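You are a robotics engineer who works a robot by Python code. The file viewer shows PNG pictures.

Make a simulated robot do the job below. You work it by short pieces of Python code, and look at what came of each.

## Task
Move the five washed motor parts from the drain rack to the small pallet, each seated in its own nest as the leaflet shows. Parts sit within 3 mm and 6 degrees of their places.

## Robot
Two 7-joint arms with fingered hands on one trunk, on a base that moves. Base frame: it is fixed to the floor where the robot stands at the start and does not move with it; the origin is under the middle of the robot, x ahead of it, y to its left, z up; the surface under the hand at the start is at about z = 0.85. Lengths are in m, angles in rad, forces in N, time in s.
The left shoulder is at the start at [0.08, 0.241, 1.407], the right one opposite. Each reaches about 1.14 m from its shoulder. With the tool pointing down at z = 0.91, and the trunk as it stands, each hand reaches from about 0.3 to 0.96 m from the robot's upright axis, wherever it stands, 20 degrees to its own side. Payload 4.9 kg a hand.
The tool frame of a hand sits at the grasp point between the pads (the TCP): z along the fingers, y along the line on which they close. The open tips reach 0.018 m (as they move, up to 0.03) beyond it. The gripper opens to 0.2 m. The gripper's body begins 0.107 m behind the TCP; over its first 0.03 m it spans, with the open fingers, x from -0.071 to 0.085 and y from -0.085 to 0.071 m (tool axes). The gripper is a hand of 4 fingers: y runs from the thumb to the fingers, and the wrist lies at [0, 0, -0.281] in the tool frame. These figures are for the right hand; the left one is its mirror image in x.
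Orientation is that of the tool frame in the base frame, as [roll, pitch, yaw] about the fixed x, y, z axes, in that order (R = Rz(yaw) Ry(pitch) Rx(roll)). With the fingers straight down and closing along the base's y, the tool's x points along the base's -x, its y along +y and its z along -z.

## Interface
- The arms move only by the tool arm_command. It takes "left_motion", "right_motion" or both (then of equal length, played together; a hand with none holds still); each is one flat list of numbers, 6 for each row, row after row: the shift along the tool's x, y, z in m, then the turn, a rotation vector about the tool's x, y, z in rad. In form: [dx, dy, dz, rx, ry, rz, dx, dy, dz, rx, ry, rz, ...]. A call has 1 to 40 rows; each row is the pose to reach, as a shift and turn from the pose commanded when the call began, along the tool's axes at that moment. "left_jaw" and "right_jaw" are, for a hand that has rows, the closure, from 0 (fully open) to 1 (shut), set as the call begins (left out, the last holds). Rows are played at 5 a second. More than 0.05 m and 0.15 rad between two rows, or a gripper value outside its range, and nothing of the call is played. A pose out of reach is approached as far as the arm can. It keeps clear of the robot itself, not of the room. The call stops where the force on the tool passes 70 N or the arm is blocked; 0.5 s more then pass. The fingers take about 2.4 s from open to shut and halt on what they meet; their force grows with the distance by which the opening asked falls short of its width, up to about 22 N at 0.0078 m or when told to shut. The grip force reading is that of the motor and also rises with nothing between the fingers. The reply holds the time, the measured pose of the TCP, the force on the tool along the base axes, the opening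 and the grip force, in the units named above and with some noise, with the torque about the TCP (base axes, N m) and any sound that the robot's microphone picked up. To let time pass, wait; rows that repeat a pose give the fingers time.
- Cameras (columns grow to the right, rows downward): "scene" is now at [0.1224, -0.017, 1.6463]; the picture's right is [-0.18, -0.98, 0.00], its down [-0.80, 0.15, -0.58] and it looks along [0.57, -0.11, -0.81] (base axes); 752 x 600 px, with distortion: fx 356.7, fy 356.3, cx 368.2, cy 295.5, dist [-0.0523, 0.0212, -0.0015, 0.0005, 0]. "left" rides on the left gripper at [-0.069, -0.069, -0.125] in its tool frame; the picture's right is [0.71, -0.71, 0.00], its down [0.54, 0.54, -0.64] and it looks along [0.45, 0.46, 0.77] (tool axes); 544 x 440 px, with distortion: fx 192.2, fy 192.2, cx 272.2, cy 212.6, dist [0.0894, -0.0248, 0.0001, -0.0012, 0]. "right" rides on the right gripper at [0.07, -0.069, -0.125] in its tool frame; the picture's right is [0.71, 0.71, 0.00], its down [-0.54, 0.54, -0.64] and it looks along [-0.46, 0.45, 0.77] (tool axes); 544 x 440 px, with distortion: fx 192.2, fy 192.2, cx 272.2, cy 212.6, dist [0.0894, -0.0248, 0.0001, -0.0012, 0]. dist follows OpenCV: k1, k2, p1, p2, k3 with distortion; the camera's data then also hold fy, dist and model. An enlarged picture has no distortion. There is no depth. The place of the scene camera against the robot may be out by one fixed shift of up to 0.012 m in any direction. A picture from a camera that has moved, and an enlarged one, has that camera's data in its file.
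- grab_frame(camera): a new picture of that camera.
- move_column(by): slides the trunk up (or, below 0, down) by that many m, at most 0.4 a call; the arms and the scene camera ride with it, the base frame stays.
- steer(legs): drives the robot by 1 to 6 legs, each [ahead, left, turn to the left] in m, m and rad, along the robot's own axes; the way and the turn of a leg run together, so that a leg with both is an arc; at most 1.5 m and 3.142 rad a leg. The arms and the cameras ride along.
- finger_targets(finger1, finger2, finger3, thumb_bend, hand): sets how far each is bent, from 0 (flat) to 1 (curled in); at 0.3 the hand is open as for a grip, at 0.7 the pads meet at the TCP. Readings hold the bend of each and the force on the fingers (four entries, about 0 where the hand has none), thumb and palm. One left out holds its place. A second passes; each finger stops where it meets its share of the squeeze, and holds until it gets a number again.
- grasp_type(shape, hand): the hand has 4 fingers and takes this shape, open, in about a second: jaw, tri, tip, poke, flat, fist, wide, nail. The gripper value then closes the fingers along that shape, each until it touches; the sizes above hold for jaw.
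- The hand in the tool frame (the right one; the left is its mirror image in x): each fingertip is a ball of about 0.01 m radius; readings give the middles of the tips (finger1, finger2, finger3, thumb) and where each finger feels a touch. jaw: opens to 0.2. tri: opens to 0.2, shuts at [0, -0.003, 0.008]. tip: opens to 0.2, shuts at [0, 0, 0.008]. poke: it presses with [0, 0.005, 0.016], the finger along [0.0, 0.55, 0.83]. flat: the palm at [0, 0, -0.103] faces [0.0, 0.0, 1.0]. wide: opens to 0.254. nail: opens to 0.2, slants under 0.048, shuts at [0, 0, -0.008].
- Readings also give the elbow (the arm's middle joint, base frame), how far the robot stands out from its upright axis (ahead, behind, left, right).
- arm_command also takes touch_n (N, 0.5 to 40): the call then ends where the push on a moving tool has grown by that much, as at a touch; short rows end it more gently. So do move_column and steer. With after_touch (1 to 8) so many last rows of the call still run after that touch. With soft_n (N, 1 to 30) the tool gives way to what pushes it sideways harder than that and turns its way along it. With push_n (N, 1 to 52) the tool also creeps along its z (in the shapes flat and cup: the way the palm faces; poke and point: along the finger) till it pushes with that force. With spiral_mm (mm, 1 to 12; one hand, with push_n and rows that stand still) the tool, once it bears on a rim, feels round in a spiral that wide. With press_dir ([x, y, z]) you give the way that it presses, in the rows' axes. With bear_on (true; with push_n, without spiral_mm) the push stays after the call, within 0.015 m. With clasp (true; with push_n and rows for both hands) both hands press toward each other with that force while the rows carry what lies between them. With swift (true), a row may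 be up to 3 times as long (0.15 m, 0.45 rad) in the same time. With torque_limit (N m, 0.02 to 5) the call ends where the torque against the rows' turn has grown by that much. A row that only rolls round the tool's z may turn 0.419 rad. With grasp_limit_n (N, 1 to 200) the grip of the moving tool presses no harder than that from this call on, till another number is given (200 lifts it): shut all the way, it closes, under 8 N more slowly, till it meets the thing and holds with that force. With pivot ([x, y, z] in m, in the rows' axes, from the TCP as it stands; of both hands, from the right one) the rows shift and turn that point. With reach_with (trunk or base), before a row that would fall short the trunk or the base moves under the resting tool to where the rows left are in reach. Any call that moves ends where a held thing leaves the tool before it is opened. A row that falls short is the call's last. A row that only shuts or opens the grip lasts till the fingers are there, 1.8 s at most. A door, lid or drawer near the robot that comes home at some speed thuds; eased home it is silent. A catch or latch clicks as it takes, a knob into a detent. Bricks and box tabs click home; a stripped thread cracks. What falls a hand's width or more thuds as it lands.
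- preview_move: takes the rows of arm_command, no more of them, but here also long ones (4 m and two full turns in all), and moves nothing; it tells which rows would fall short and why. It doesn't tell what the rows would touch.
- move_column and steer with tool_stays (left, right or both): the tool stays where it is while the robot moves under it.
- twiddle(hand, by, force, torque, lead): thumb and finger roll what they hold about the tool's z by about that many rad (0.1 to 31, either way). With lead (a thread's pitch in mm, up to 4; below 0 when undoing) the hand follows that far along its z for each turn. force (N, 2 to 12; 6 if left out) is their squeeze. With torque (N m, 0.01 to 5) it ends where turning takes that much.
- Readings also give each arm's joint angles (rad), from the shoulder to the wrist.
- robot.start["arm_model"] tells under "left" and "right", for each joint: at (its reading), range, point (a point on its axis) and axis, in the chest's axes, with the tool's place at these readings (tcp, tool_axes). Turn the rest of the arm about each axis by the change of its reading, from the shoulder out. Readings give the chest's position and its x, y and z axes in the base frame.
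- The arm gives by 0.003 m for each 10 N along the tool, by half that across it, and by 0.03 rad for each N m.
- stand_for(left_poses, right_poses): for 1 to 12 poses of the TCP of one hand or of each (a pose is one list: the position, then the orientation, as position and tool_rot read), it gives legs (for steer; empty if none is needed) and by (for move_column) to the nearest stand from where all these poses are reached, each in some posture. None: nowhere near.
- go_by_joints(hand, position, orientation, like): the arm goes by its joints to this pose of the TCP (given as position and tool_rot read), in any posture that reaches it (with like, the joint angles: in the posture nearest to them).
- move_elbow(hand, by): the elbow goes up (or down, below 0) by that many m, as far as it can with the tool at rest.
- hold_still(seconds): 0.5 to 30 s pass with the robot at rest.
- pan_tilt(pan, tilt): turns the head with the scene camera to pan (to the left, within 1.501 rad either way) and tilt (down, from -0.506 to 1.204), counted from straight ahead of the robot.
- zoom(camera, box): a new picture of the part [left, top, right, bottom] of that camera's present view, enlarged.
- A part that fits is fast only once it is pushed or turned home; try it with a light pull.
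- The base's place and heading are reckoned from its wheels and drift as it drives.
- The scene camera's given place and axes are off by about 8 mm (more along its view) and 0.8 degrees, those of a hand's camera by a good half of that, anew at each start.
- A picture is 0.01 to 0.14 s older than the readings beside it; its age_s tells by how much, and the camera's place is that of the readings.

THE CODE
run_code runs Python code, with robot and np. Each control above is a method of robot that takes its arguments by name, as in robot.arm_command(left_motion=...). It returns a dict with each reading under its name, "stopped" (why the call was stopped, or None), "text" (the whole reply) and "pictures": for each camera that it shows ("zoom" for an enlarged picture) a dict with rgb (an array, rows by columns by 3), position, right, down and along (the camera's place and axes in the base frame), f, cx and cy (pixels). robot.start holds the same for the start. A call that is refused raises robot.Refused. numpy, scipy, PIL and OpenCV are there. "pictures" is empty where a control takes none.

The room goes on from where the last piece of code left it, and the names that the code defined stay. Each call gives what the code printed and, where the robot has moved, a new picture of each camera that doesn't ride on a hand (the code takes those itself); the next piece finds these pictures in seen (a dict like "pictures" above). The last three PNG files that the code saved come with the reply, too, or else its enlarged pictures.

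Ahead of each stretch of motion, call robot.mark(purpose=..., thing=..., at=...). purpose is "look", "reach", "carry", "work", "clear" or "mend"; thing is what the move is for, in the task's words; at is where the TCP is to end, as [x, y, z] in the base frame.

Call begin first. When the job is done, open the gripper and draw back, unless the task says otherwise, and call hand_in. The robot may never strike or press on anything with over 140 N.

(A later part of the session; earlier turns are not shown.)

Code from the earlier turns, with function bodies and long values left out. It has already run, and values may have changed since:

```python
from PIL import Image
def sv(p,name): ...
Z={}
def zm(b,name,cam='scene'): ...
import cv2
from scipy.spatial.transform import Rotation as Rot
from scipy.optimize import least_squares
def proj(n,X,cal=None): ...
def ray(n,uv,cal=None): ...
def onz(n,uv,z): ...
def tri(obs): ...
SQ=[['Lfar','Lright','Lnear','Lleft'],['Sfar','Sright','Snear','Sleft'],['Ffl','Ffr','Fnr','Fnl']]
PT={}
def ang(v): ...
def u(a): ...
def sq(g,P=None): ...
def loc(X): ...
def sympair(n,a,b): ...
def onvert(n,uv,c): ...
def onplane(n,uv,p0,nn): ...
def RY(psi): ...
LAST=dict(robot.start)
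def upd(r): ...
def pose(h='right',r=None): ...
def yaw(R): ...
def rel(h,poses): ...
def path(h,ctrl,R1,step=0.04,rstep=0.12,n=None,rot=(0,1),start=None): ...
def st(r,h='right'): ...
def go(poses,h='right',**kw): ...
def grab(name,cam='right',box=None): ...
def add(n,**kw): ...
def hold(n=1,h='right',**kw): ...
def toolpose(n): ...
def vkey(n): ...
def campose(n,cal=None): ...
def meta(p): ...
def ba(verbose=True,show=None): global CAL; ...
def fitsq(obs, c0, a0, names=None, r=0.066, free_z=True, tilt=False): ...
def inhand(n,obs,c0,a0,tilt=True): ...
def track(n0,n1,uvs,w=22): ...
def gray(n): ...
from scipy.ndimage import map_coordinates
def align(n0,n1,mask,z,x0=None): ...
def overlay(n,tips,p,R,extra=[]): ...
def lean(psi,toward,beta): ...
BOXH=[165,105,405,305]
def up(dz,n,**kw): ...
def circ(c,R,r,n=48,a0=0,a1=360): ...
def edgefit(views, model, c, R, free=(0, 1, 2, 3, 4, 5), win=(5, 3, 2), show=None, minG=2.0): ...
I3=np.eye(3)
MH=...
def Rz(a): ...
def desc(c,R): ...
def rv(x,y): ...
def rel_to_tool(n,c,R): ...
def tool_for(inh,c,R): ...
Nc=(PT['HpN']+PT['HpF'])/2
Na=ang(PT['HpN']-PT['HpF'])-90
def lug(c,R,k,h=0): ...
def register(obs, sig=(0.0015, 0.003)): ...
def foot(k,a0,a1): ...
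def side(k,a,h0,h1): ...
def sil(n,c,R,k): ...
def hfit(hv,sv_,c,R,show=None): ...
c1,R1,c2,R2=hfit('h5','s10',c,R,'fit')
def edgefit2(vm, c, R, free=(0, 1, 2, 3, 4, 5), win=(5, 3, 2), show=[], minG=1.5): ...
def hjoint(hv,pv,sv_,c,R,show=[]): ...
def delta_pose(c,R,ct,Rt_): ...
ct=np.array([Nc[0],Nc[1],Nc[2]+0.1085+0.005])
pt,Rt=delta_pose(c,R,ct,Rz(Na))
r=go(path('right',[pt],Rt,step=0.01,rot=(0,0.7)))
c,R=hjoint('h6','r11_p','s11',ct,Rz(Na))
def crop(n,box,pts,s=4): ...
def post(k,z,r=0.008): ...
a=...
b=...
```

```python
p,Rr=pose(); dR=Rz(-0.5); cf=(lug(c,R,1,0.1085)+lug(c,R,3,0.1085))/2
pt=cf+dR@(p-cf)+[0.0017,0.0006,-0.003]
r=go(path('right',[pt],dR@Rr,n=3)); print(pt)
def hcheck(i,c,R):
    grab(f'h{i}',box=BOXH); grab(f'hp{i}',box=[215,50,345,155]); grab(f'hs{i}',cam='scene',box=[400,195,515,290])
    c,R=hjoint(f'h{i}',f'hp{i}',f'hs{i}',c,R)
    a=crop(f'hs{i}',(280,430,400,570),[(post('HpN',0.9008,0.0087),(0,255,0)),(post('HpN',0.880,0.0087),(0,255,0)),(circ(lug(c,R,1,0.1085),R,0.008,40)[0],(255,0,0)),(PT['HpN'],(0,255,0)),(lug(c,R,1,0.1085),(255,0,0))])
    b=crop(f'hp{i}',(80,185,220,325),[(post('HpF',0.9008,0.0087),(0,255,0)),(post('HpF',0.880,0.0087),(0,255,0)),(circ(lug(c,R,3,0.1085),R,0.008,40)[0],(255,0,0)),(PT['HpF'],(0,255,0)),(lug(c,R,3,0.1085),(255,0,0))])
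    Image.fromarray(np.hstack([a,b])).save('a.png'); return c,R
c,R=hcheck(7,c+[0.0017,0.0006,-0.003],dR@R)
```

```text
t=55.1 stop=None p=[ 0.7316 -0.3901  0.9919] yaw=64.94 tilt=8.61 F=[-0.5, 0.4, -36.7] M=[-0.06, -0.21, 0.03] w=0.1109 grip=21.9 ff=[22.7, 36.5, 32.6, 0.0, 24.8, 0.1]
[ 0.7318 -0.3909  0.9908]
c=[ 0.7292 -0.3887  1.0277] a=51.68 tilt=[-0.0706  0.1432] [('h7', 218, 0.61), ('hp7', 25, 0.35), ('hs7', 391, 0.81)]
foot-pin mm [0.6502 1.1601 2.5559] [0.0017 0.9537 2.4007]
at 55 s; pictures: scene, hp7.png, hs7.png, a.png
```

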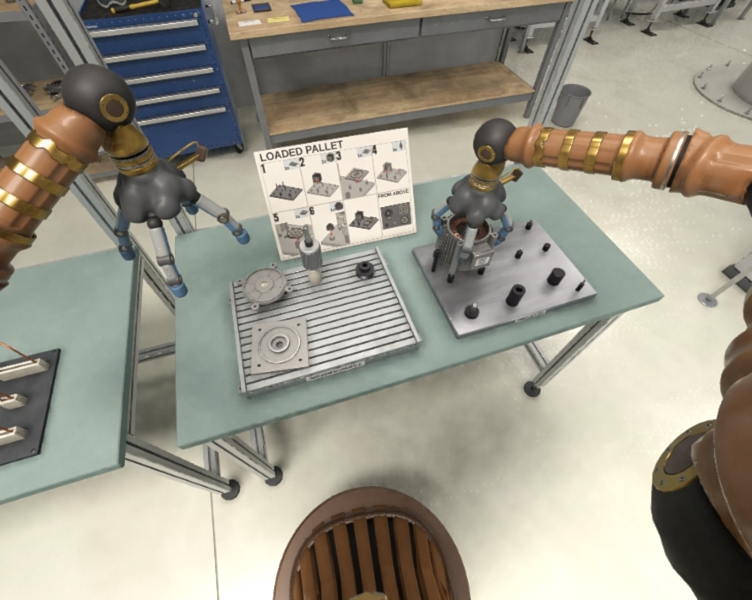

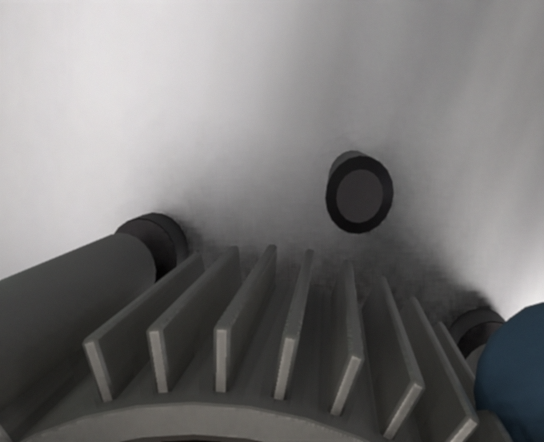

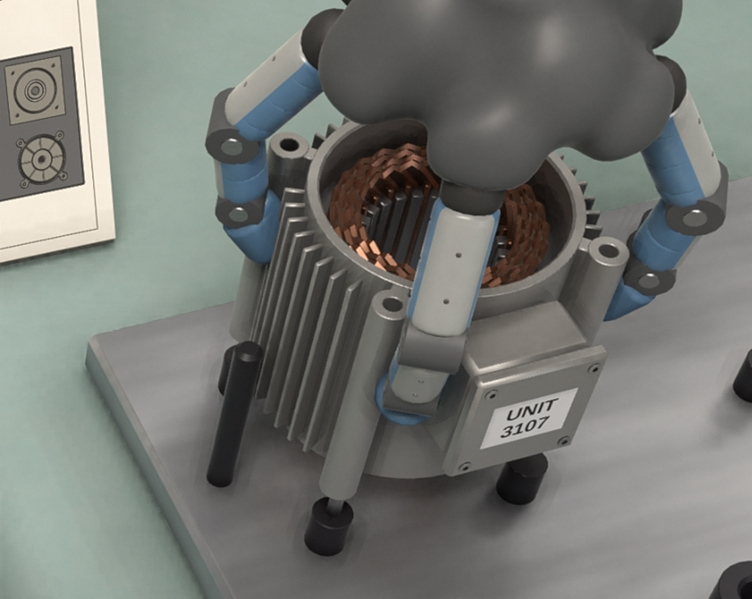

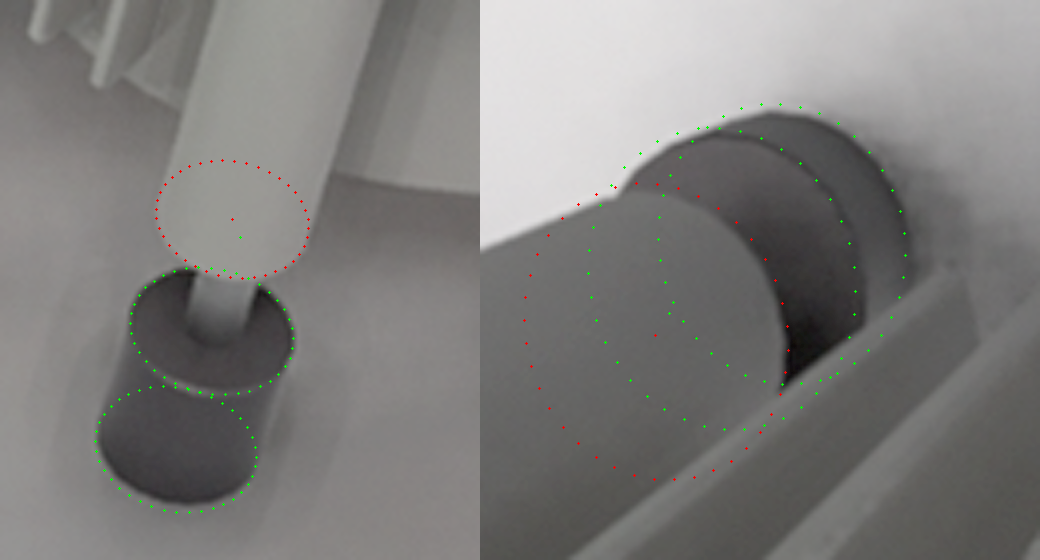

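```python
p,Rr=pose(); z_before=p[2]
ps=[(p+[-0.0005,-0.0007,-dz],Rr) for dz in [0.001,0.003,0.005,0.008,0.011,0.014,0.017,0.020,0.023,0.026]]
r=go(ps,touch_n=14); print('down',z_before-r['right_position'][2])
c,R=hcheck(8,c+(np.array(r['right_position'])-p),R)
```

```text
t=57.3 stop=None p=[ 0.7297 -0.3914  0.9733] yaw=64.93 tilt=8.66 F=[-0.3, -1.2, -16.4] M=[0.02, -0.19, 0.02] w=0.1109 grip=22.3 ff=[23.1, 37.0, 33.1, 0.0, 25.7, 0.1]
down 0.01859999999999995
c=[ 0.7283 -0.3905  1.01  ] a=51.60 tilt=[0.1115 0.4616] [('h8', 238, 0.68), ('hp8', 14, 0.7), ('hs8', 373, 0.67)]
foot-pin mm [ -0.7389  -0.162  -14.7394] [ -1.509   -0.516  -15.7296]
at 57 s; pictures: scene, hp8.png, hs8.png, a.png
```

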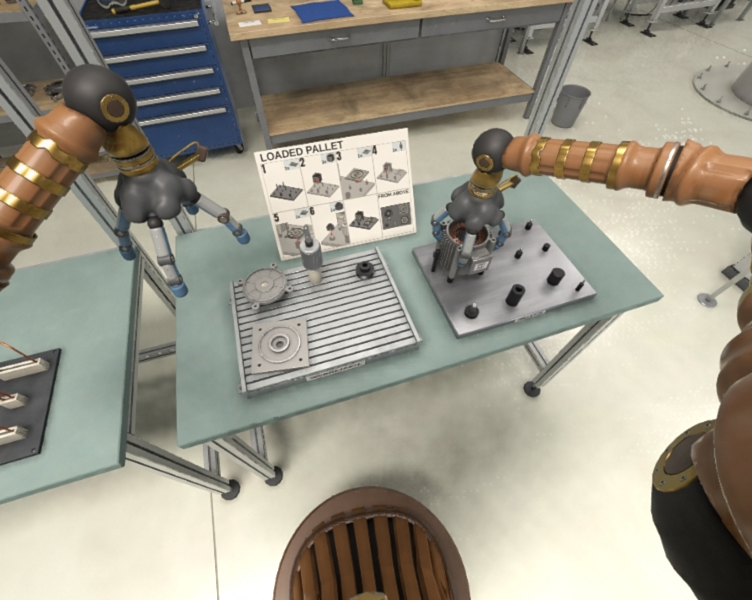

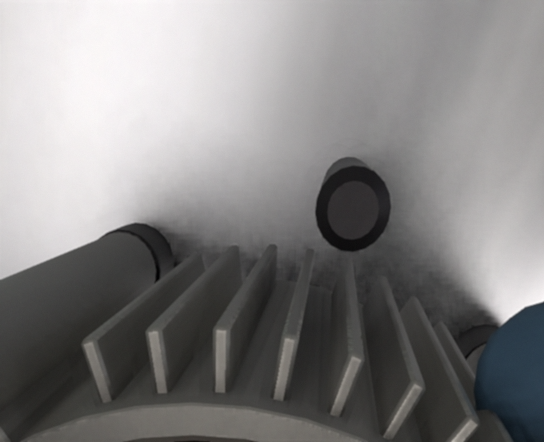

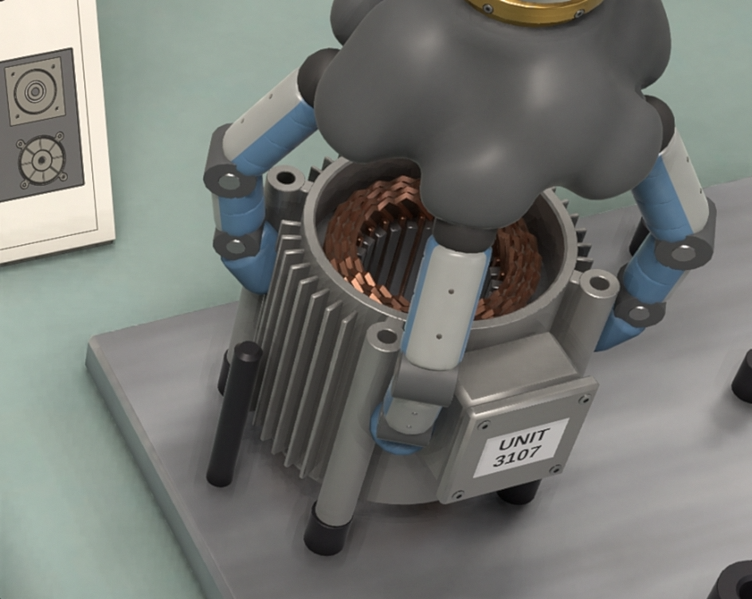

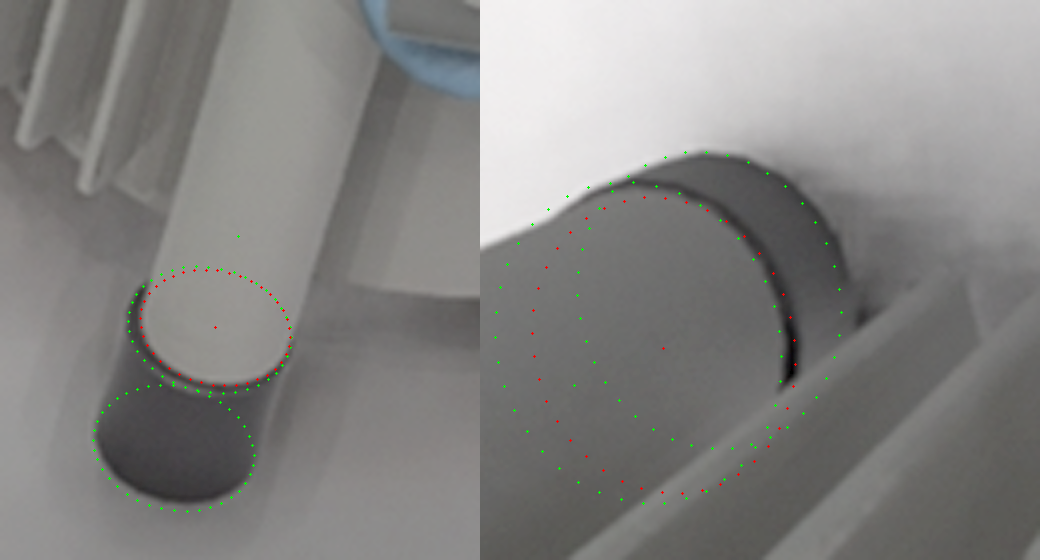

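```python
r=up(-0.005,2)
robot.mark(purpose='clear',thing='motor housing',at=[0.73,-0.39,1.06])
r=hold(1,right_jaw=0.1); print(r['right_fingertips'])
Fc,Fa,_=sq(SQ[2]); print(Fc,Fa)
for uv in [(135,131),(597,73),(621,485),(117,555)]: X=onz('flange',uv,Fc[2]); print('corner',Rz(-(Fa-45))@(X-Fc))
X=onz('flange',(621,485),Fc[2]); print('bottom',onvert('flange',(624,500),X)); X=onz('flange',(117,555),Fc[2]); print('bottom',onvert('flange',(122,570),X))
p,R_=toolpose('r10')
for nm,uv,ax,sg in [('f3 PIP',(251,99),1,1),('f3 DIP',(253,165),1,1),('f1 PIP',(676,165),1,1),('f1 DIP',(629,226),1,1)]:
    print(nm,R_.T@(onplane('s10',uv,p+R_@[0,0.0115,0],R_[:,1])-p))
_=grab('s12',cam='scene',box=[220,270,320,390])
```

```text
t=58.0 stop=None p=[ 0.7295 -0.3916  0.9732] yaw=64.83 tilt=8.73 F=[-0.3, -2.8, -3.4] M=[0.01, -0.17, -0.02] w=0.1121 grip=22.3 ff=[24.1, 37.7, 34.5, 0.1, 26.7, 0.0]
t=61.1 stop=None p=[ 0.7298 -0.3904  0.9745] yaw=64.83 tilt=8.67 F=[0.0, 0.3, 0.0] M=[0.0, -0.02, -0.01] w=0.1815 grip=0.0 ff=[0.0, 0.1, 0.0, 0.0, 0.0, 0.0]
[[0.1003, 0.0001, 0.0083], [0.0007, 0.0999, 0.0082], [-0.0996, -0.0011, 0.0072], [0.0001, -0.0998, 0.0078]]
[0.5524 0.1125 0.9086] 42.90912123110707
corner [0.0647 0.0645 0.    ]
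corner [ 0.0642 -0.0655  0.    ]
corner [-0.065  -0.0651  0.    ]
corner [-0.0648  0.0645  0.    ]
bottom (np.float64(0.8997374718253254), np.float64(0.0004469526453339481))
bottom (np.float64(0.9005793651262752), np.float64(0.0010118895136617932))
f3 PIP [-0.086   0.0115 -0.0644]
f3 DIP [-0.0794  0.0115 -0.0238]
f1 PIP [ 0.0893  0.0115 -0.0653]
f1 DIP [ 0.0831  0.0115 -0.0242]
at 61 s; pictures: scene, s12.png
```

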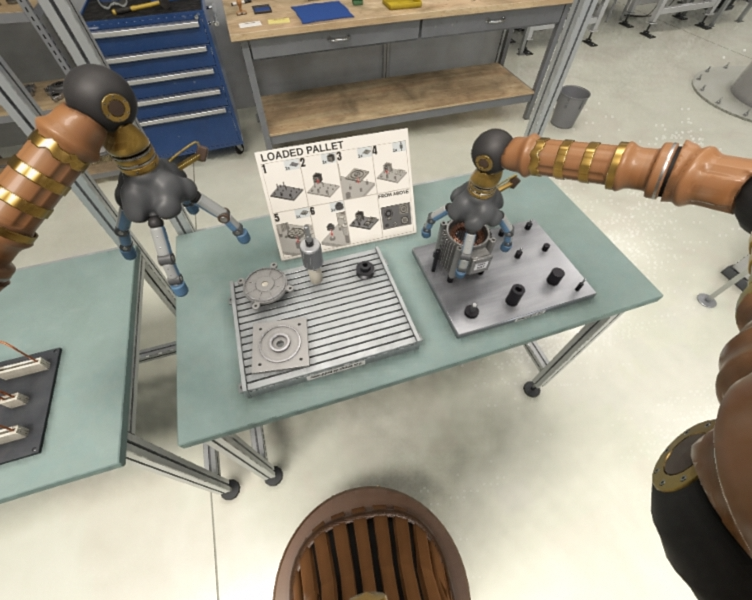

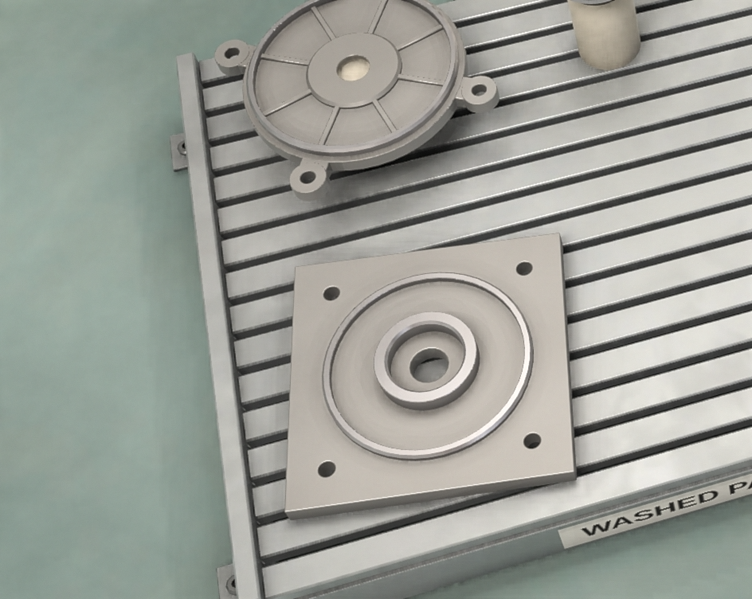

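```python
register({'s12':{'Ffl':(331.5,293),'Ffr':(524.5,269),'Fnr':(532.5,441),'Fnl':(326.5,469),'Snear':(308.5,177.5),'Sright':(479,90),'Sleft':(232,52)}},sig=(0.0005,0.001))
for uv in [(243,385),(238,330),(249,450)]: print('rim foot',onz('s12',uv,0.900)-Fc)
Sc,Sa,_=sq(SQ[1]); print(Sc,Sa)
for uv in [(62,340),(516,275),(300,485),(77,330),(498,290)]: print('shield r',np.linalg.norm((onz('shield',uv,Sc[2])-Sc)[:2]))
print(LAST['right_joint angles'])
FN=(PT['FpN']+PT['FpF'])/2; print(FN,ang(PT['FpN']-PT['FpF']),np.linalg.norm(PT['FpN']-PT['FpF']))
psiF=Fa-45+90
print(robot.preview_move(right_motion=rel('right',[((0.73,-0.39,1.07),RY(70)),((Fc[0],Fc[1],1.05),RY(psiF)),((Fc[0],Fc[1],0.91),RY(psiF)),((Fc[0],Fc[1],1.0),RY(psiF)),((0.58,-0.5,1.0),RY(97)),((FN[0],FN[1],1.0),RY(97)),((FN[0],FN[1],0.91),RY(97))]))['text'])
pl,Rl=pose('left'); print(robot.preview_move(left_motion=rel('left',[((0.56,0.47,1.14),Rl)]))['text'])
```

```text
reg s12 [-0.0374 -0.0647  0.1232  0.0806 -0.1021 -0.6756] [-0.   0.5 -0.3 -1.1 -0.  -0.4  0.6  0.1 -0.8 -0.5  0.4  0.2  0.1  1.4]
rim foot [ 0.0108  0.089  -0.0086]
rim foot [ 0.0415  0.0918 -0.0086]
rim foot [-0.024   0.0858 -0.0086]
[0.7108 0.1366 0.9397] -21.161037989679038
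shield r 0.055323500713050144
shield r 0.05658751218402378
shield r 0.05637960489464106
shield r 0.051737927120640785
shield r 0.052125329588429296
[0.99, 1.484, -1.855, 1.66, 1.3, -1.246, -1.962]
[ 0.7759 -0.6119  0.9163] 141.59889770453273 0.1322266562956576
right hand would fall short: row 6, 7 (row 6: joint 7 at its end (1 is at the shoulder); short by 0.08 m and 0.0 rad; another posture of the arm reaches the last pose; with reach_with the robot looks for a place from which the rows are in reach)
right fingertips at the last pose, as now bent (base frame): [[0.786, -0.71, 0.901], [0.675, -0.622, 0.902], [0.762, -0.511, 0.901], [0.873, -0.599, 0.901]]
every row is in reach
left fingertips at the last pose, as now bent (base frame): [[0.668, 0.47, 1.132], [0.558, 0.58, 1.133], [0.448, 0.47, 1.133], [0.558, 0.36, 1.132]]
at 61 s; pictures: scene
```

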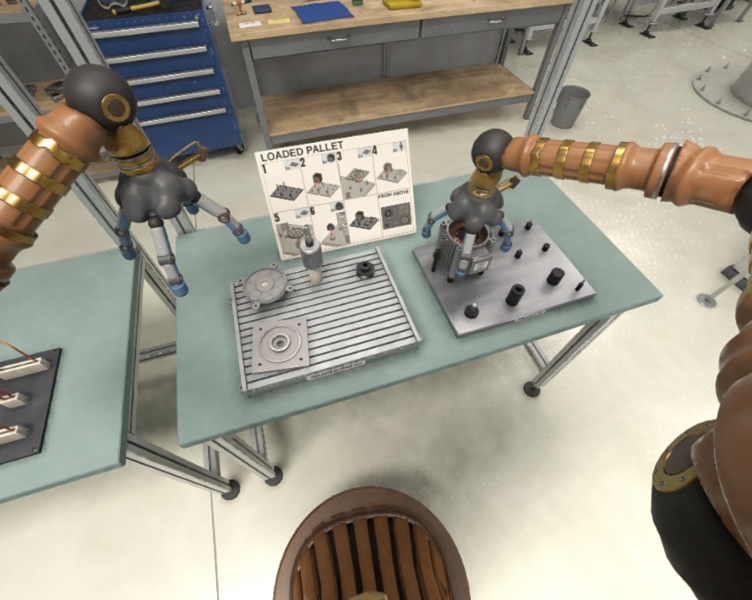

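```python
psiF=Fa-45
p0,_R=pose()
robot.mark(purpose='clear',thing='motor housing',at=[float(p0[0]),float(p0[1]),1.06])
hov=np.array([Fc[0],Fc[1]-0.002,0.985])
ps=path('right',[(p0[0],p0[1],1.08),(0.68,-0.33,1.085),(0.56,-0.08,1.08),(hov[0],hov[1],1.05),hov],RY(psiF),rot=(0.15,0.92),step=0.04)
print(len(ps)); print(np.round([np.r_[p,yaw(R)] for p,R in ps],3)[:9])
pl,Rl=pose('left'); ls=path('left',[(0.56,0.47,1.14)],Rl,n=len(ps)*2//3); ls+= [ls[-1]]*(len(ps)-len(ls))
print(robot.preview_move(right_motion=rel('right',ps),left_motion=rel('left',ls))['text'])
```

```text
22
[[ 0.73  -0.39   0.981 64.828]
 [ 0.73  -0.39   0.995 64.828]
 [ 0.729 -0.389  1.015 64.828]
 [ 0.726 -0.386  1.043 64.828]
 [ 0.716 -0.374  1.074 64.647]
 [ 0.694 -0.346  1.083 61.535]
 [ 0.675 -0.313  1.084 57.476]
 [ 0.656 -0.279  1.084 52.641]
 [ 0.639 -0.244  1.083 47.199]]
every row is in reach
left fingertips at the last pose, as now bent (base frame): [[0.668, 0.47, 1.132], [0.558, 0.58, 1.133], [0.448, 0.47, 1.133], [0.558, 0.36, 1.132]]
right fingertips at the last pose, as now bent (base frame): [[0.453, 0.116, 0.977], [0.556, 0.212, 0.977], [0.652, 0.109, 0.976], [0.549, 0.012, 0.977]]
at 61 s; pictures: scene
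```

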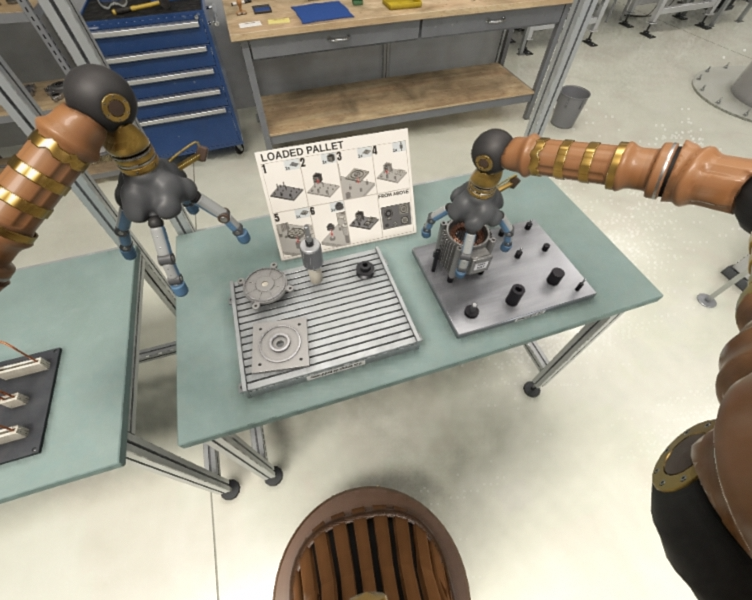

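```python
robot.mark(purpose='reach',thing='flange plate',at=[float(hov[0]),float(hov[1]),0.91])
r=upd(robot.arm_command(right_motion=rel('right',ps),left_motion=rel('left',ls))); st(r); st(r,'left')
grab('f0',box=[165,60,385,240]); grab('s13',cam='scene',box=[405,195,530,295])
for k in ['Ffl','Ffr','Fnr','Fnl']: print(k,proj('f0',PT[k]))
c,R=edgefit2({'s13':(MH,1)},np.array([Nc[0],Nc[1],1.0093]),Rz(Na),free=(0,1,5),show=['s13']); print(Nc,Na)
```

```text
t=66.5 stop=None p=[0.5526 0.1117 0.984 ] yaw=-2.50 tilt=0.52 F=[0.3, -0.6, 0.7] M=[0.0, 0.02, 0.01] w=0.1815 grip=0.0 ff=[0.0, 0.0, 0.1, 0.1, 0.0, 0.0]
t=66.5 stop=None p=[0.5592 0.4687 1.14  ] yaw=-0.03 tilt=0.07 F=[-0.4, 0.0, -0.5] M=[-0.04, 0.02, -0.02] w=0.1999 grip=0.1 ff=[0.0, 0.1, 0.0, 0.0, 0.0, 0.0]
Ffl [[262.7166 361.1015]]
Ffr [[116.8678 246.4518]]
Fnr [[262.387   78.6549]]
Fnl [[408.1762 247.0649]]
c=[ 0.7297 -0.3911  1.0093] a=51.96 tilt=[0. 0.] [('s13', 329, 0.5)]
[ 0.7286 -0.3899  0.9168] 51.92364354186503
at 66 s; pictures: scene, f0.png, s13.png, fit_s13.png
```

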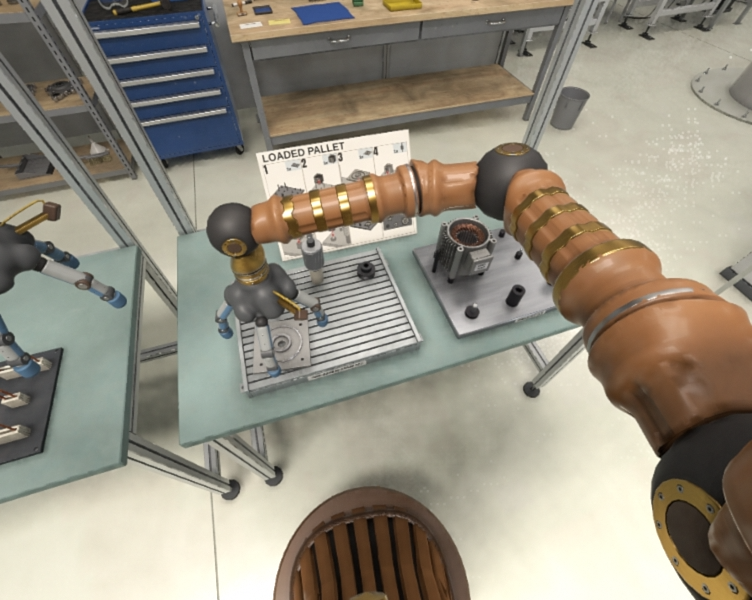

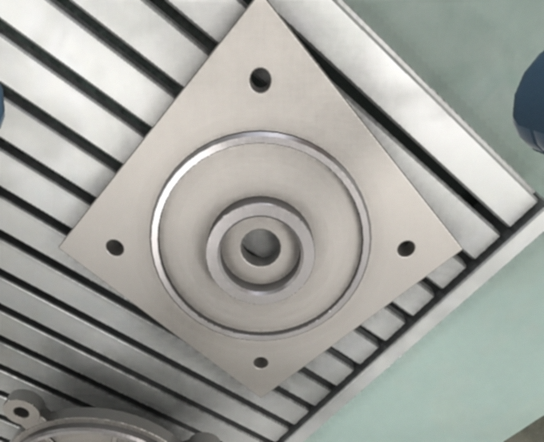

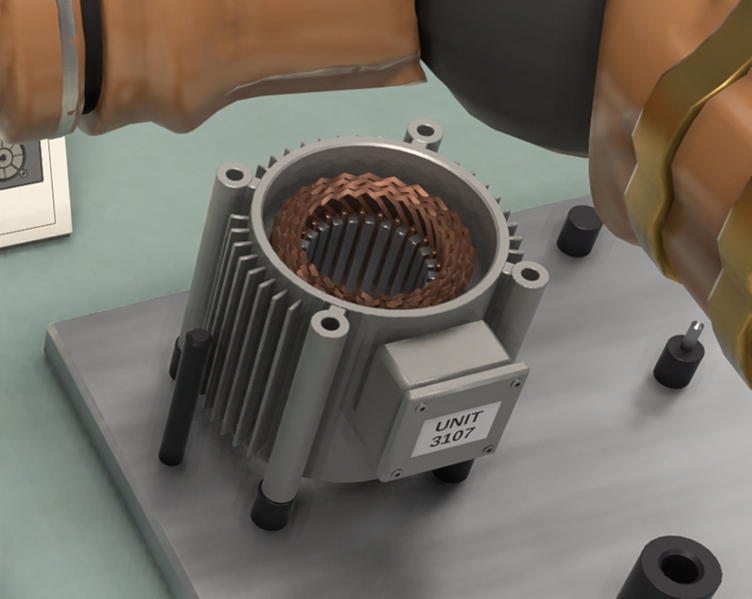

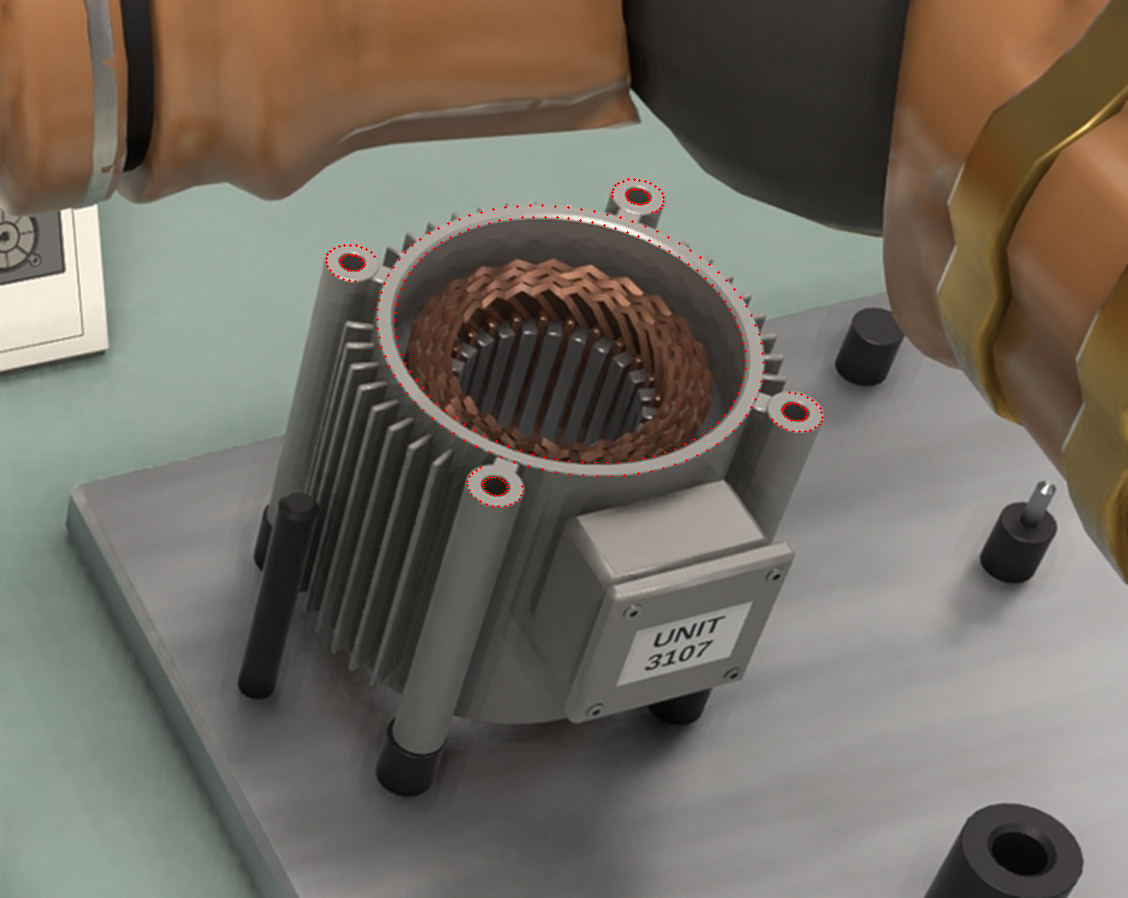

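```python
f=fitsq([('f0',0,(261,362)),('f0',3,(115,247)),('f0',2,(260,80)),('f0',1,(406.5,248))],Fc,Fa,free_z=False); print(f)
Fg=(f[0]+Fc)/2
g=np.array([Fg[0],Fg[1]-0.0015,0.935])
r=go(path('right',[g],RY(psiF),n=7),right_jaw=0.295); print(r['right_fingertips'])
p,Rr=pose()
r=go([(np.r_[g[:2],z],RY(psiF)) for z in np.arange(p[2]-0.004,0.897,-0.004)],touch_n=4); print(r['right_fingertips'],r.get('right_touch'))
grab('f1',box=[125,70,425,310]); grab('s14',cam='scene',box=[215,275,340,385])
```

```text
(array([0.5533, 0.1122, 0.9086]), np.float64(42.8582699936844), array([0., 0.]), array([ 0.1, -0.6,  0.3,  0.3,  0.3, -0.1, -0.7, -0. ]))
t=68.1 stop=None p=[0.5535 0.1106 0.9359] yaw=-1.98 tilt=0.03 F=[0.0, 0.4, -0.4] M=[0.01, 0.02, 0.01] w=0.1404 grip=0.0 ff=[0.0, 0.0, 0.0, 0.0, 0.1, 0.1]
[[0.0797, -0.0006, 0.0087], [0.0004, 0.0804, 0.0069], [-0.0804, -0.0001, 0.0081], [0.0003, -0.0808, 0.0076]]
t=70.3 stop=stopped in row 9 (right hand): the force on the tool changed by as much as was asked; the commanded pose now lies on the row's line, as far along as the tool got p=[0.552  0.1126 0.9095] yaw=-1.98 tilt=0.03 F=[0.1, 0.2, -0.6] M=[0.02, 0.05, -0.05] w=0.1405 grip=0.1 ff=[0.4, 0.1, 0.1, 0.0, 0.0, 0.0]
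[[0.0809, -0.0002, 0.0082], [0.0004, 0.0804, 0.0069], [-0.0804, -0.0001, 0.0081], [0.0003, -0.0808, 0.0076]] [[0.0826, -0.005, 0.0189], None, None, None]
at 70 s; pictures: scene, f1.png, s14.png
```

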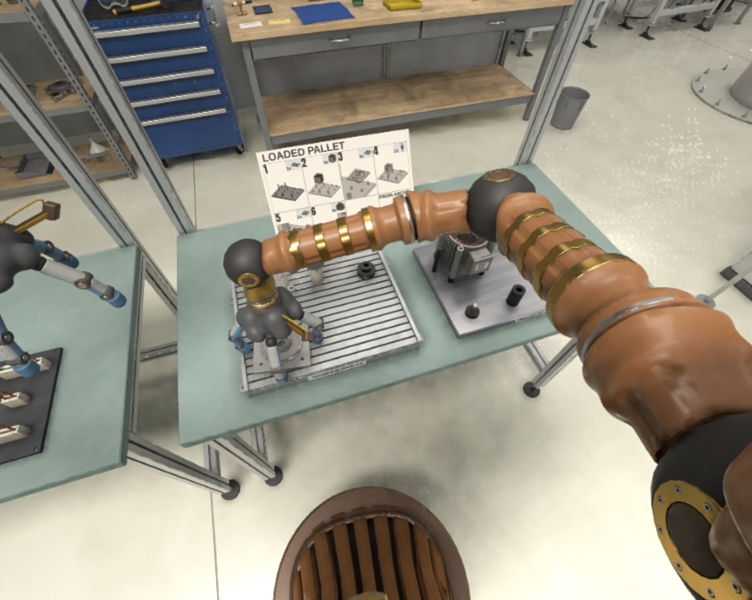

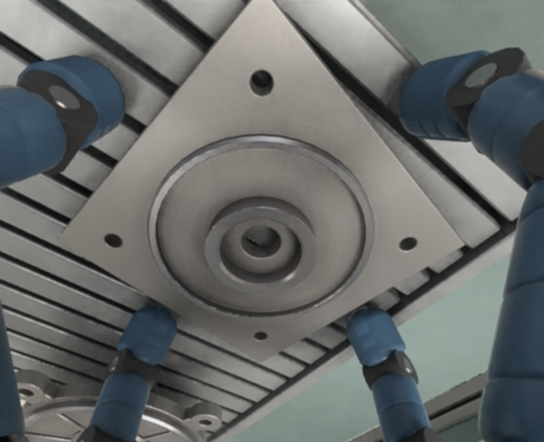

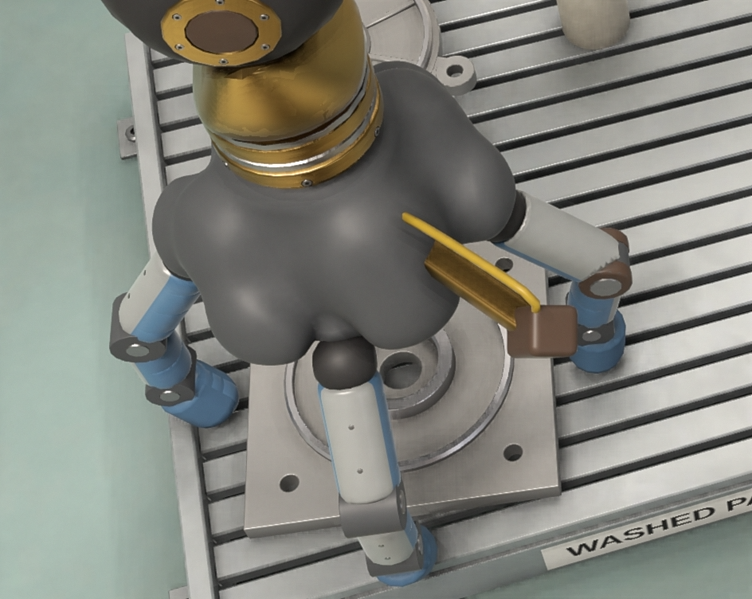

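```python
r=hold(4,right_jaw=1.0,push_n=6); print(r['right_fingertips'],r.get('right_touch'))
if min(np.array(r['right_finger forces'])[[0,1,2,4]])<8:
    r=hold(2); print(r['right_fingertips'],r.get('right_touch'))
_=grab('f2',box=[125,70,425,310])
```

```text
t=72.5 stop=None p=[0.5531 0.1104 0.9089] yaw=-1.98 tilt=0.09 F=[-0.6, -1.0, 7.5] M=[0.03, 0.06, -0.02] w=0.1213 grip=22.0 ff=[19.6, 18.7, 18.8, 0.1, 19.9, 0.0]
[[0.0701, 0.0002, 0.0079], [-0.0001, 0.0737, 0.008], [-0.0719, 0.0004, 0.0087], [0.0004, -0.0695, 0.0087]] [[0.0641, 0.0001, 0.0101], [0.0002, 0.0682, 0.0101], [-0.0659, 0.0, 0.0092], [-0.0002, -0.0622, 0.0088]]
at 73 s; pictures: scene, f2.png
```

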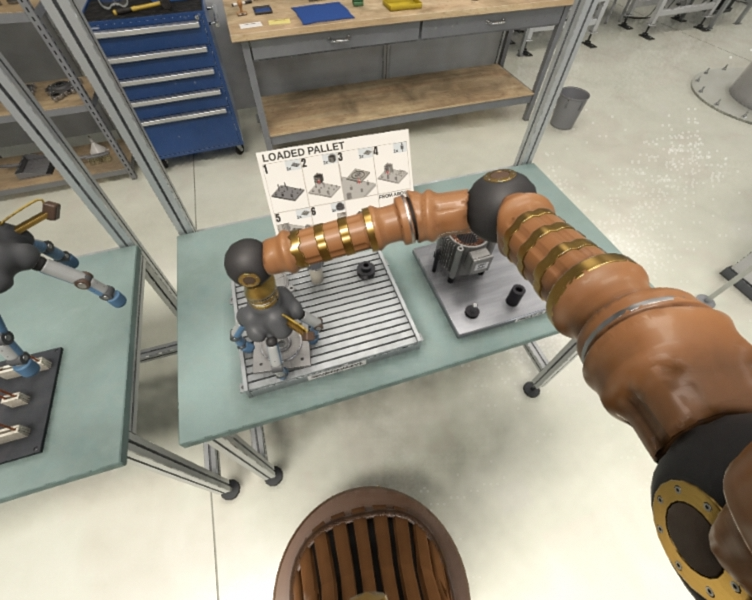

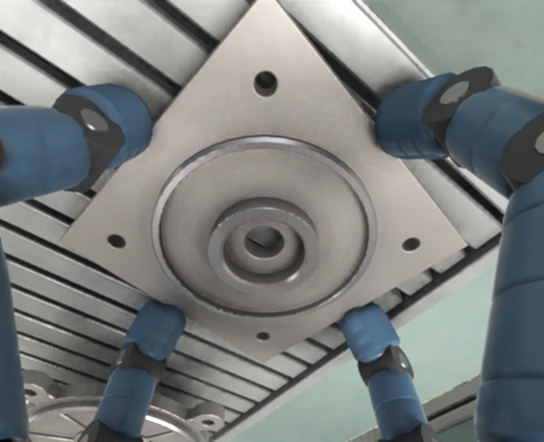

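```python
BOXF=[125,70,425,310]
FU={0:(263,336),3:(117,241),2:(265.5,83),1:(411.5,244.5)}; FW={0:10,3:14,2:18,1:14}
inhand('f2',FU,Fc,Fa)
robot.mark(purpose='carry',thing='flange plate',at=[0.776,-0.612,0.91])
r=up(0.013,5); print(r['right_fingertips'],r.get('right_touch'))
grab('f3',box=BOXF); o=track('f2','f3',FU,FW); print(o); _=inhand('f3',o,Fc,Fa)
```

```text
f2 world [0.5528 0.113  0.9098] 42.82 tilt [ 0.3146 -0.0397] res [ 1.1  0.4 -0.9 -0.9  0.1  0.7 -0.1 -0.4] | tcp [0.5533 0.1118 0.9109] in tool [0.0005 0.0012 0.0011] dyaw 44.75
t=74.0 stop=None p=[0.553  0.1125 0.9189] yaw=-1.98 tilt=0.03 F=[-0.4, -0.5, -5.0] M=[-0.02, 0.03, 0.01] w=0.1211 grip=22.2 ff=[17.6, 16.0, 17.7, 0.1, 17.7, 0.0]
[[0.0701, 0.0002, 0.0079], [-0.0001, 0.0737, 0.008], [-0.0719, 0.0004, 0.0087], [0.0004, -0.0695, 0.0087]] [[0.0644, -0.0004, 0.0095], [0.0004, 0.0681, 0.0112], [-0.0659, 0.0004, 0.0109], [-0.0003, -0.062, 0.0098]]
{0: (263.2, 334.6), 3: (117.8, 239.9), 2: (265.5, 82.3), 1: (410.8, 243.2)}
f3 world [0.5527 0.1133 0.92  ] 42.84 tilt [ 0.1905 -0.0447] res [ 0.9  0.5 -0.9 -1.   0.1  0.9  0.1 -0.6] | tcp [0.5532 0.1121 0.9221] in tool [0.0005 0.0012 0.0021] dyaw 44.78
at 74 s; pictures: scene, f3.png
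```

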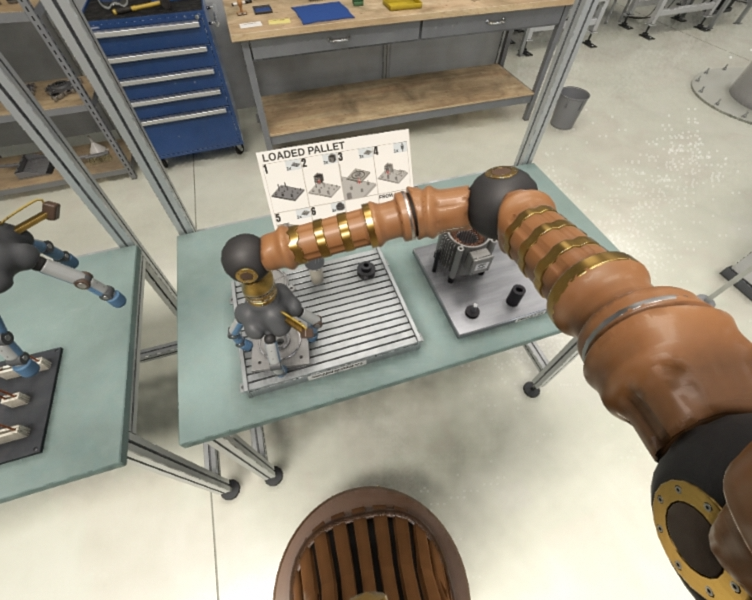

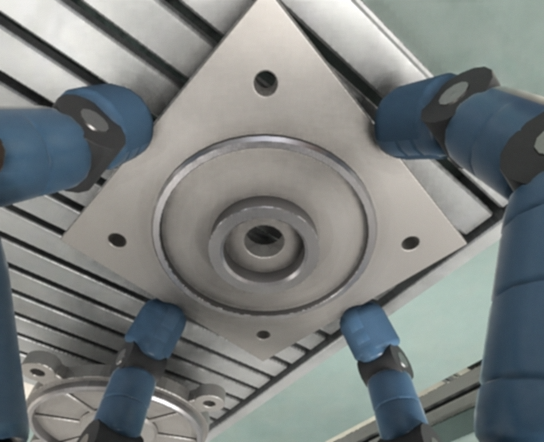

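```python
r=up(0.014,3); print(r['right_fingertips'],r.get('right_touch'))
grab('f4',box=BOXF); o=track('f2','f4',FU,FW); print(o); ff=inhand('f4',o,Fc,Fa)
```

```text
t=75.3 stop=stopped in row 3 (right hand): the held thing left the tool; the commanded pose is now the measured one p=[0.5511 0.1109 0.9355] yaw=-1.98 tilt=0.03 F=[0.9, 0.2, 0.7] M=[0.01, -0.02, -0.04] w=0.0623 grip=0.0 ff=[0.0, 0.1, 0.1, 0.0, 0.1, 0.0]
[[0.0387, -0.0003, 0.0094], [-0.0002, 0.0392, 0.008], [-0.0385, 0.0, 0.0071], [-0.0003, -0.0423, 0.0083]] None
{0: (264.8, 317.3), 3: (114.2, 211.0), 2: (259.2, 104.6), 1: (388.1, 233.6)}
f4 world [0.5594 0.114  0.9178] 41.25 tilt [-2.6329  7.3002] res [-29.4 -22.9  24.2  31.7  -3.2 -22.9   3.5  17.7] | tcp [0.5525 0.1119 0.936 ] in tool [-0.0069  0.0023  0.0182] dyaw 43.1
at 76 s; pictures: scene, f4.png
```

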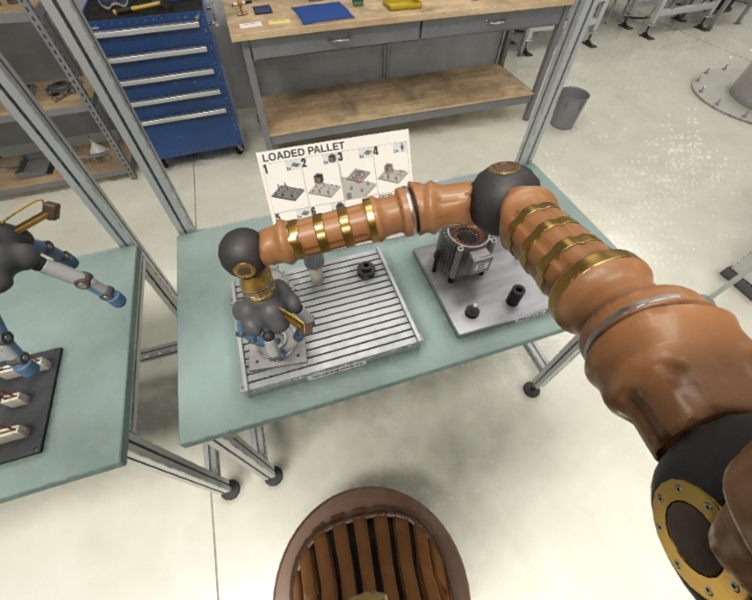

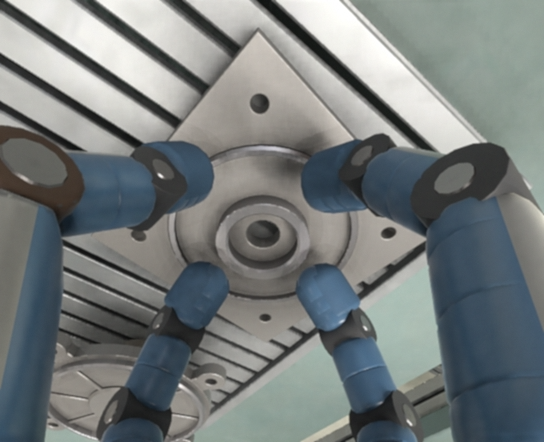

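```python
print(r['text'][r['text'].find('right_position'):])
f=fitsq([('f4',0,(265,317.5)),('f4',3,(138,234.5)),('f4',2,(260,103)),('f4',1,(389,232.5))],Fc,Fa,tilt=True); print(f)
def fitcirc(views,c,r0,z0,pol=0,arcs=None,win=(6,3,2)):
    x=np.array([r0,z0])
    G={n:cv2.GaussianBlur(cv2.cvtColor(Z[n]['rgb'],cv2.COLOR_RGB2GRAY).astype(np.float32),(0,0),0.8) for n in views}
    for w in win:
        data=[]
        for n in views:
            cc=c[n] if isinstance(c,dict) else c
            a=ang(campose(n)[0]-cc); a0,a1=(0,360) if arcs is None else (a+arcs[0],a+arcs[1])
            P,T=circ(np.zeros(3),I3,1,60,a0,a1); X=cc+P*x[0]+[0,0,x[1]]; uv=proj(n,X); t=proj(n,X+1e-4*T)-uv; t/=np.linalg.norm(t,axis=1)[:,None]; nn=np.c_[-t[:,1],t[:,0]]
            ss=np.arange(-w-1,w+1.01,0.25); S=uv[:,None]+ss[None,:,None]*nn[:,None]; g=map_coordinates(G[n],[S[...,1],S[...,0]],order=3,mode='nearest'); d=(g[:,8:]-g[:,:-8])/2
            d=np.abs(d) if pol==0 else d*pol; j=d.argmax(1); ok=d.max(1)>1.5; data.append((n,cc,P[ok],(uv+ss[4:-4][j][:,None]*nn)[ok],nn[ok]))
        s=least_squares(lambda x:np.concatenate([((proj(n,cc+P*x[0]+[0,0,x[1]])-e)*nn).sum(1) for n,cc,P,e,nn in data]),x,x_scale=0.001,loss='cauchy',f_scale=0.7); x=s.x
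    return x,np.median(np.abs(s.fun))
V=['flange','l_f','r8_f']
print('boss top outer',fitcirc(V,Fc,0.023,0.009,-1)); print('boss top inner',fitcirc(V,Fc,0.0185,0.009,1)); print('spigot',fitcirc(V,Fc,0.0485,0.003,-1))
Image.fromarray(np.hstack([crop('flange',(260,195,470,395),[(circ(Fc+[0,0,z],I3,0.0235,50)[0],col) for z,col in [(0,(255,0,0)),(0.01,(0,255,0))]],3),crop('r8_f',(190,150,400,350),[(circ(Fc+[0,0,z],I3,0.0235,50)[0],col) for z,col in [(0,(255,0,0)),(0.01,(0,255,0))]],3)])).save('a.png')
```

```text
right_position: [0.5511, 0.1109, 0.9355]
right_tool_rot: [3.141, 0.0, 3.107]
right_wrist_force: [0.9, 0.2, 0.7]
right_moment: [0.01, -0.02, -0.04]
right_width: 0.0623
right_grip_force: 0.0
right_shape: jaw
right_bend: [0.58, 0.58, 0.58, 0.57]
right_finger forces: [0.0, 0.1, 0.1, 0.0, 0.1, 0.0]
right_fingertips: [[0.0387, -0.0003, 0.0094], [-0.0002, 0.0392, 0.008], [-0.0385, 0.0, 0.0071], [-0.0003, -0.0423, 0.0083]]
right_joint angles: [0.227, 1.299, -1.785, 1.744, 1.258, -1.41, 0.033]
right_elbow: [0.5071, -0.2965, 1.2952]
right joints allow a turn about the tool's z of: [3.316, -2.967]
trunk travel left (down, up): [-0.442, 0.398]
robot x, y, heading: [0.0022, -0.0018, -0.002]
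stands out: [0.679, 0.3, 0.758, 0.36]
chest position: [0.0056, 0.0021, 1.4245]
chest axes: [[1.0, 0.0, -0.0042], [0.0, 1.0, -0.0023], [0.0042, 0.0023, 1.0]]
head pan, tilt: [-0.185, 0.942]
stopped in row 3 (right hand): the held thing left the tool; the commanded pose is now the measured one
(array([0.5626, 0.1219, 0.9091]), np.float64(44.24973269798359), array([-0.0142,  0.0495]), array([-0.1, -0.5,  0.4,  0.7, -0. , -0.8, -0.3,  0.7]))
boss top outer (array([0.0237, 0.0088]), np.float64(0.2508065296313928))
boss top inner (array([0.019 , 0.0089]), np.float64(0.20835240779876718))
spigot (array([0.0481, 0.0039]), np.float64(0.26012149538800555))
at 76 s; pictures: a.png
```

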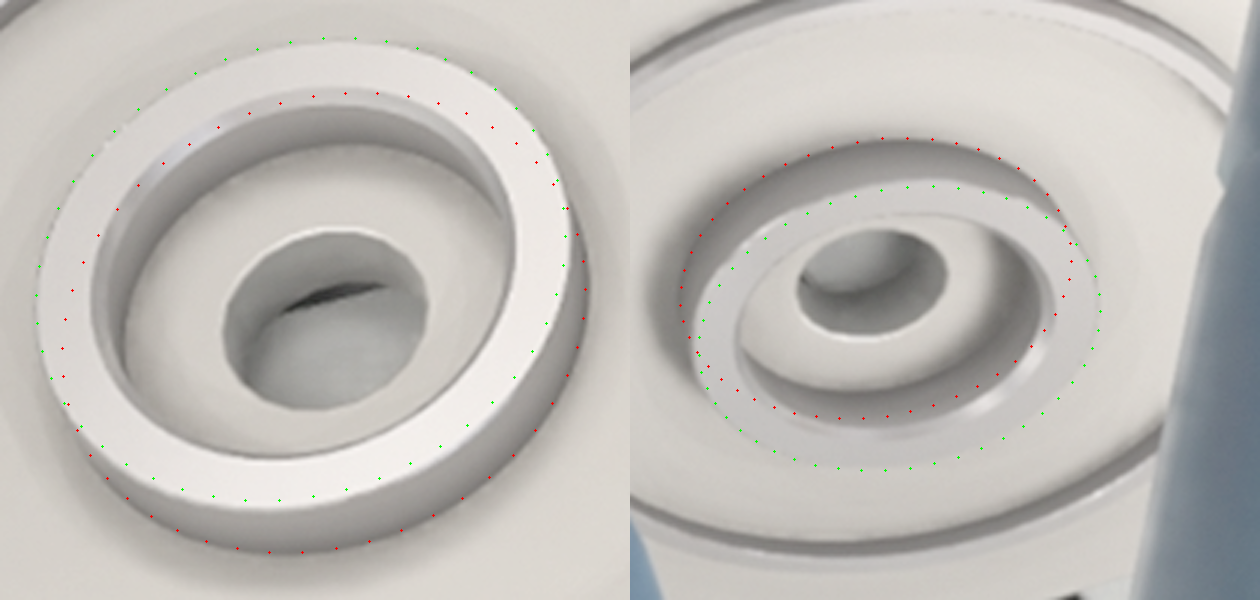

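```python
Fc2=np.array([0.5626,0.1219,0.9086]); Fa2=44.25; psiF=Fa2+45
robot.mark(purpose='mend',thing='flange plate',at=[0.5626,0.1219,0.915])
r=go(path('right',[(0.553,0.112,0.985),(Fc2[0],Fc2[1],0.985)],RY(psiF),rot=(0.1,1),rstep=0.145))
r=upd(robot.grasp_type(shape='nail',hand='right')); st(r); print(r['right_fingertips'],r['right_bend'])
grab('n0'); grab('sn0',cam='scene',box=[190,240,365,380])
```

```text
t=80.0 stop=None p=[0.5623 0.1228 0.9833] yaw=89.36 tilt=0.12 F=[-0.1, 0.6, -1.4] M=[-0.01, 0.02, -0.01] w=0.0 grip=22.6 ff=[0.0, 0.0, 0.1, 0.0, 0.1, 0.0]
t=80.9 stop=None p=[0.5622 0.1227 0.9834] yaw=89.36 tilt=0.12 F=[-0.4, 0.2, 0.6] M=[0.02, -0.01, -0.01] w=0.1886 grip=0.0 ff=[0.0, 0.0, 0.1, 0.0, 0.0, 0.0]
[[0.1362, -0.0001, -0.0061], [-0.0001, 0.1039, 0.0098], [-0.138, -0.0003, -0.0073], [-0.0003, -0.1061, 0.0109]] [0.11, 0.32, 0.1, 0.32]
at 81 s; pictures: scene, n0.png, sn0.png
```

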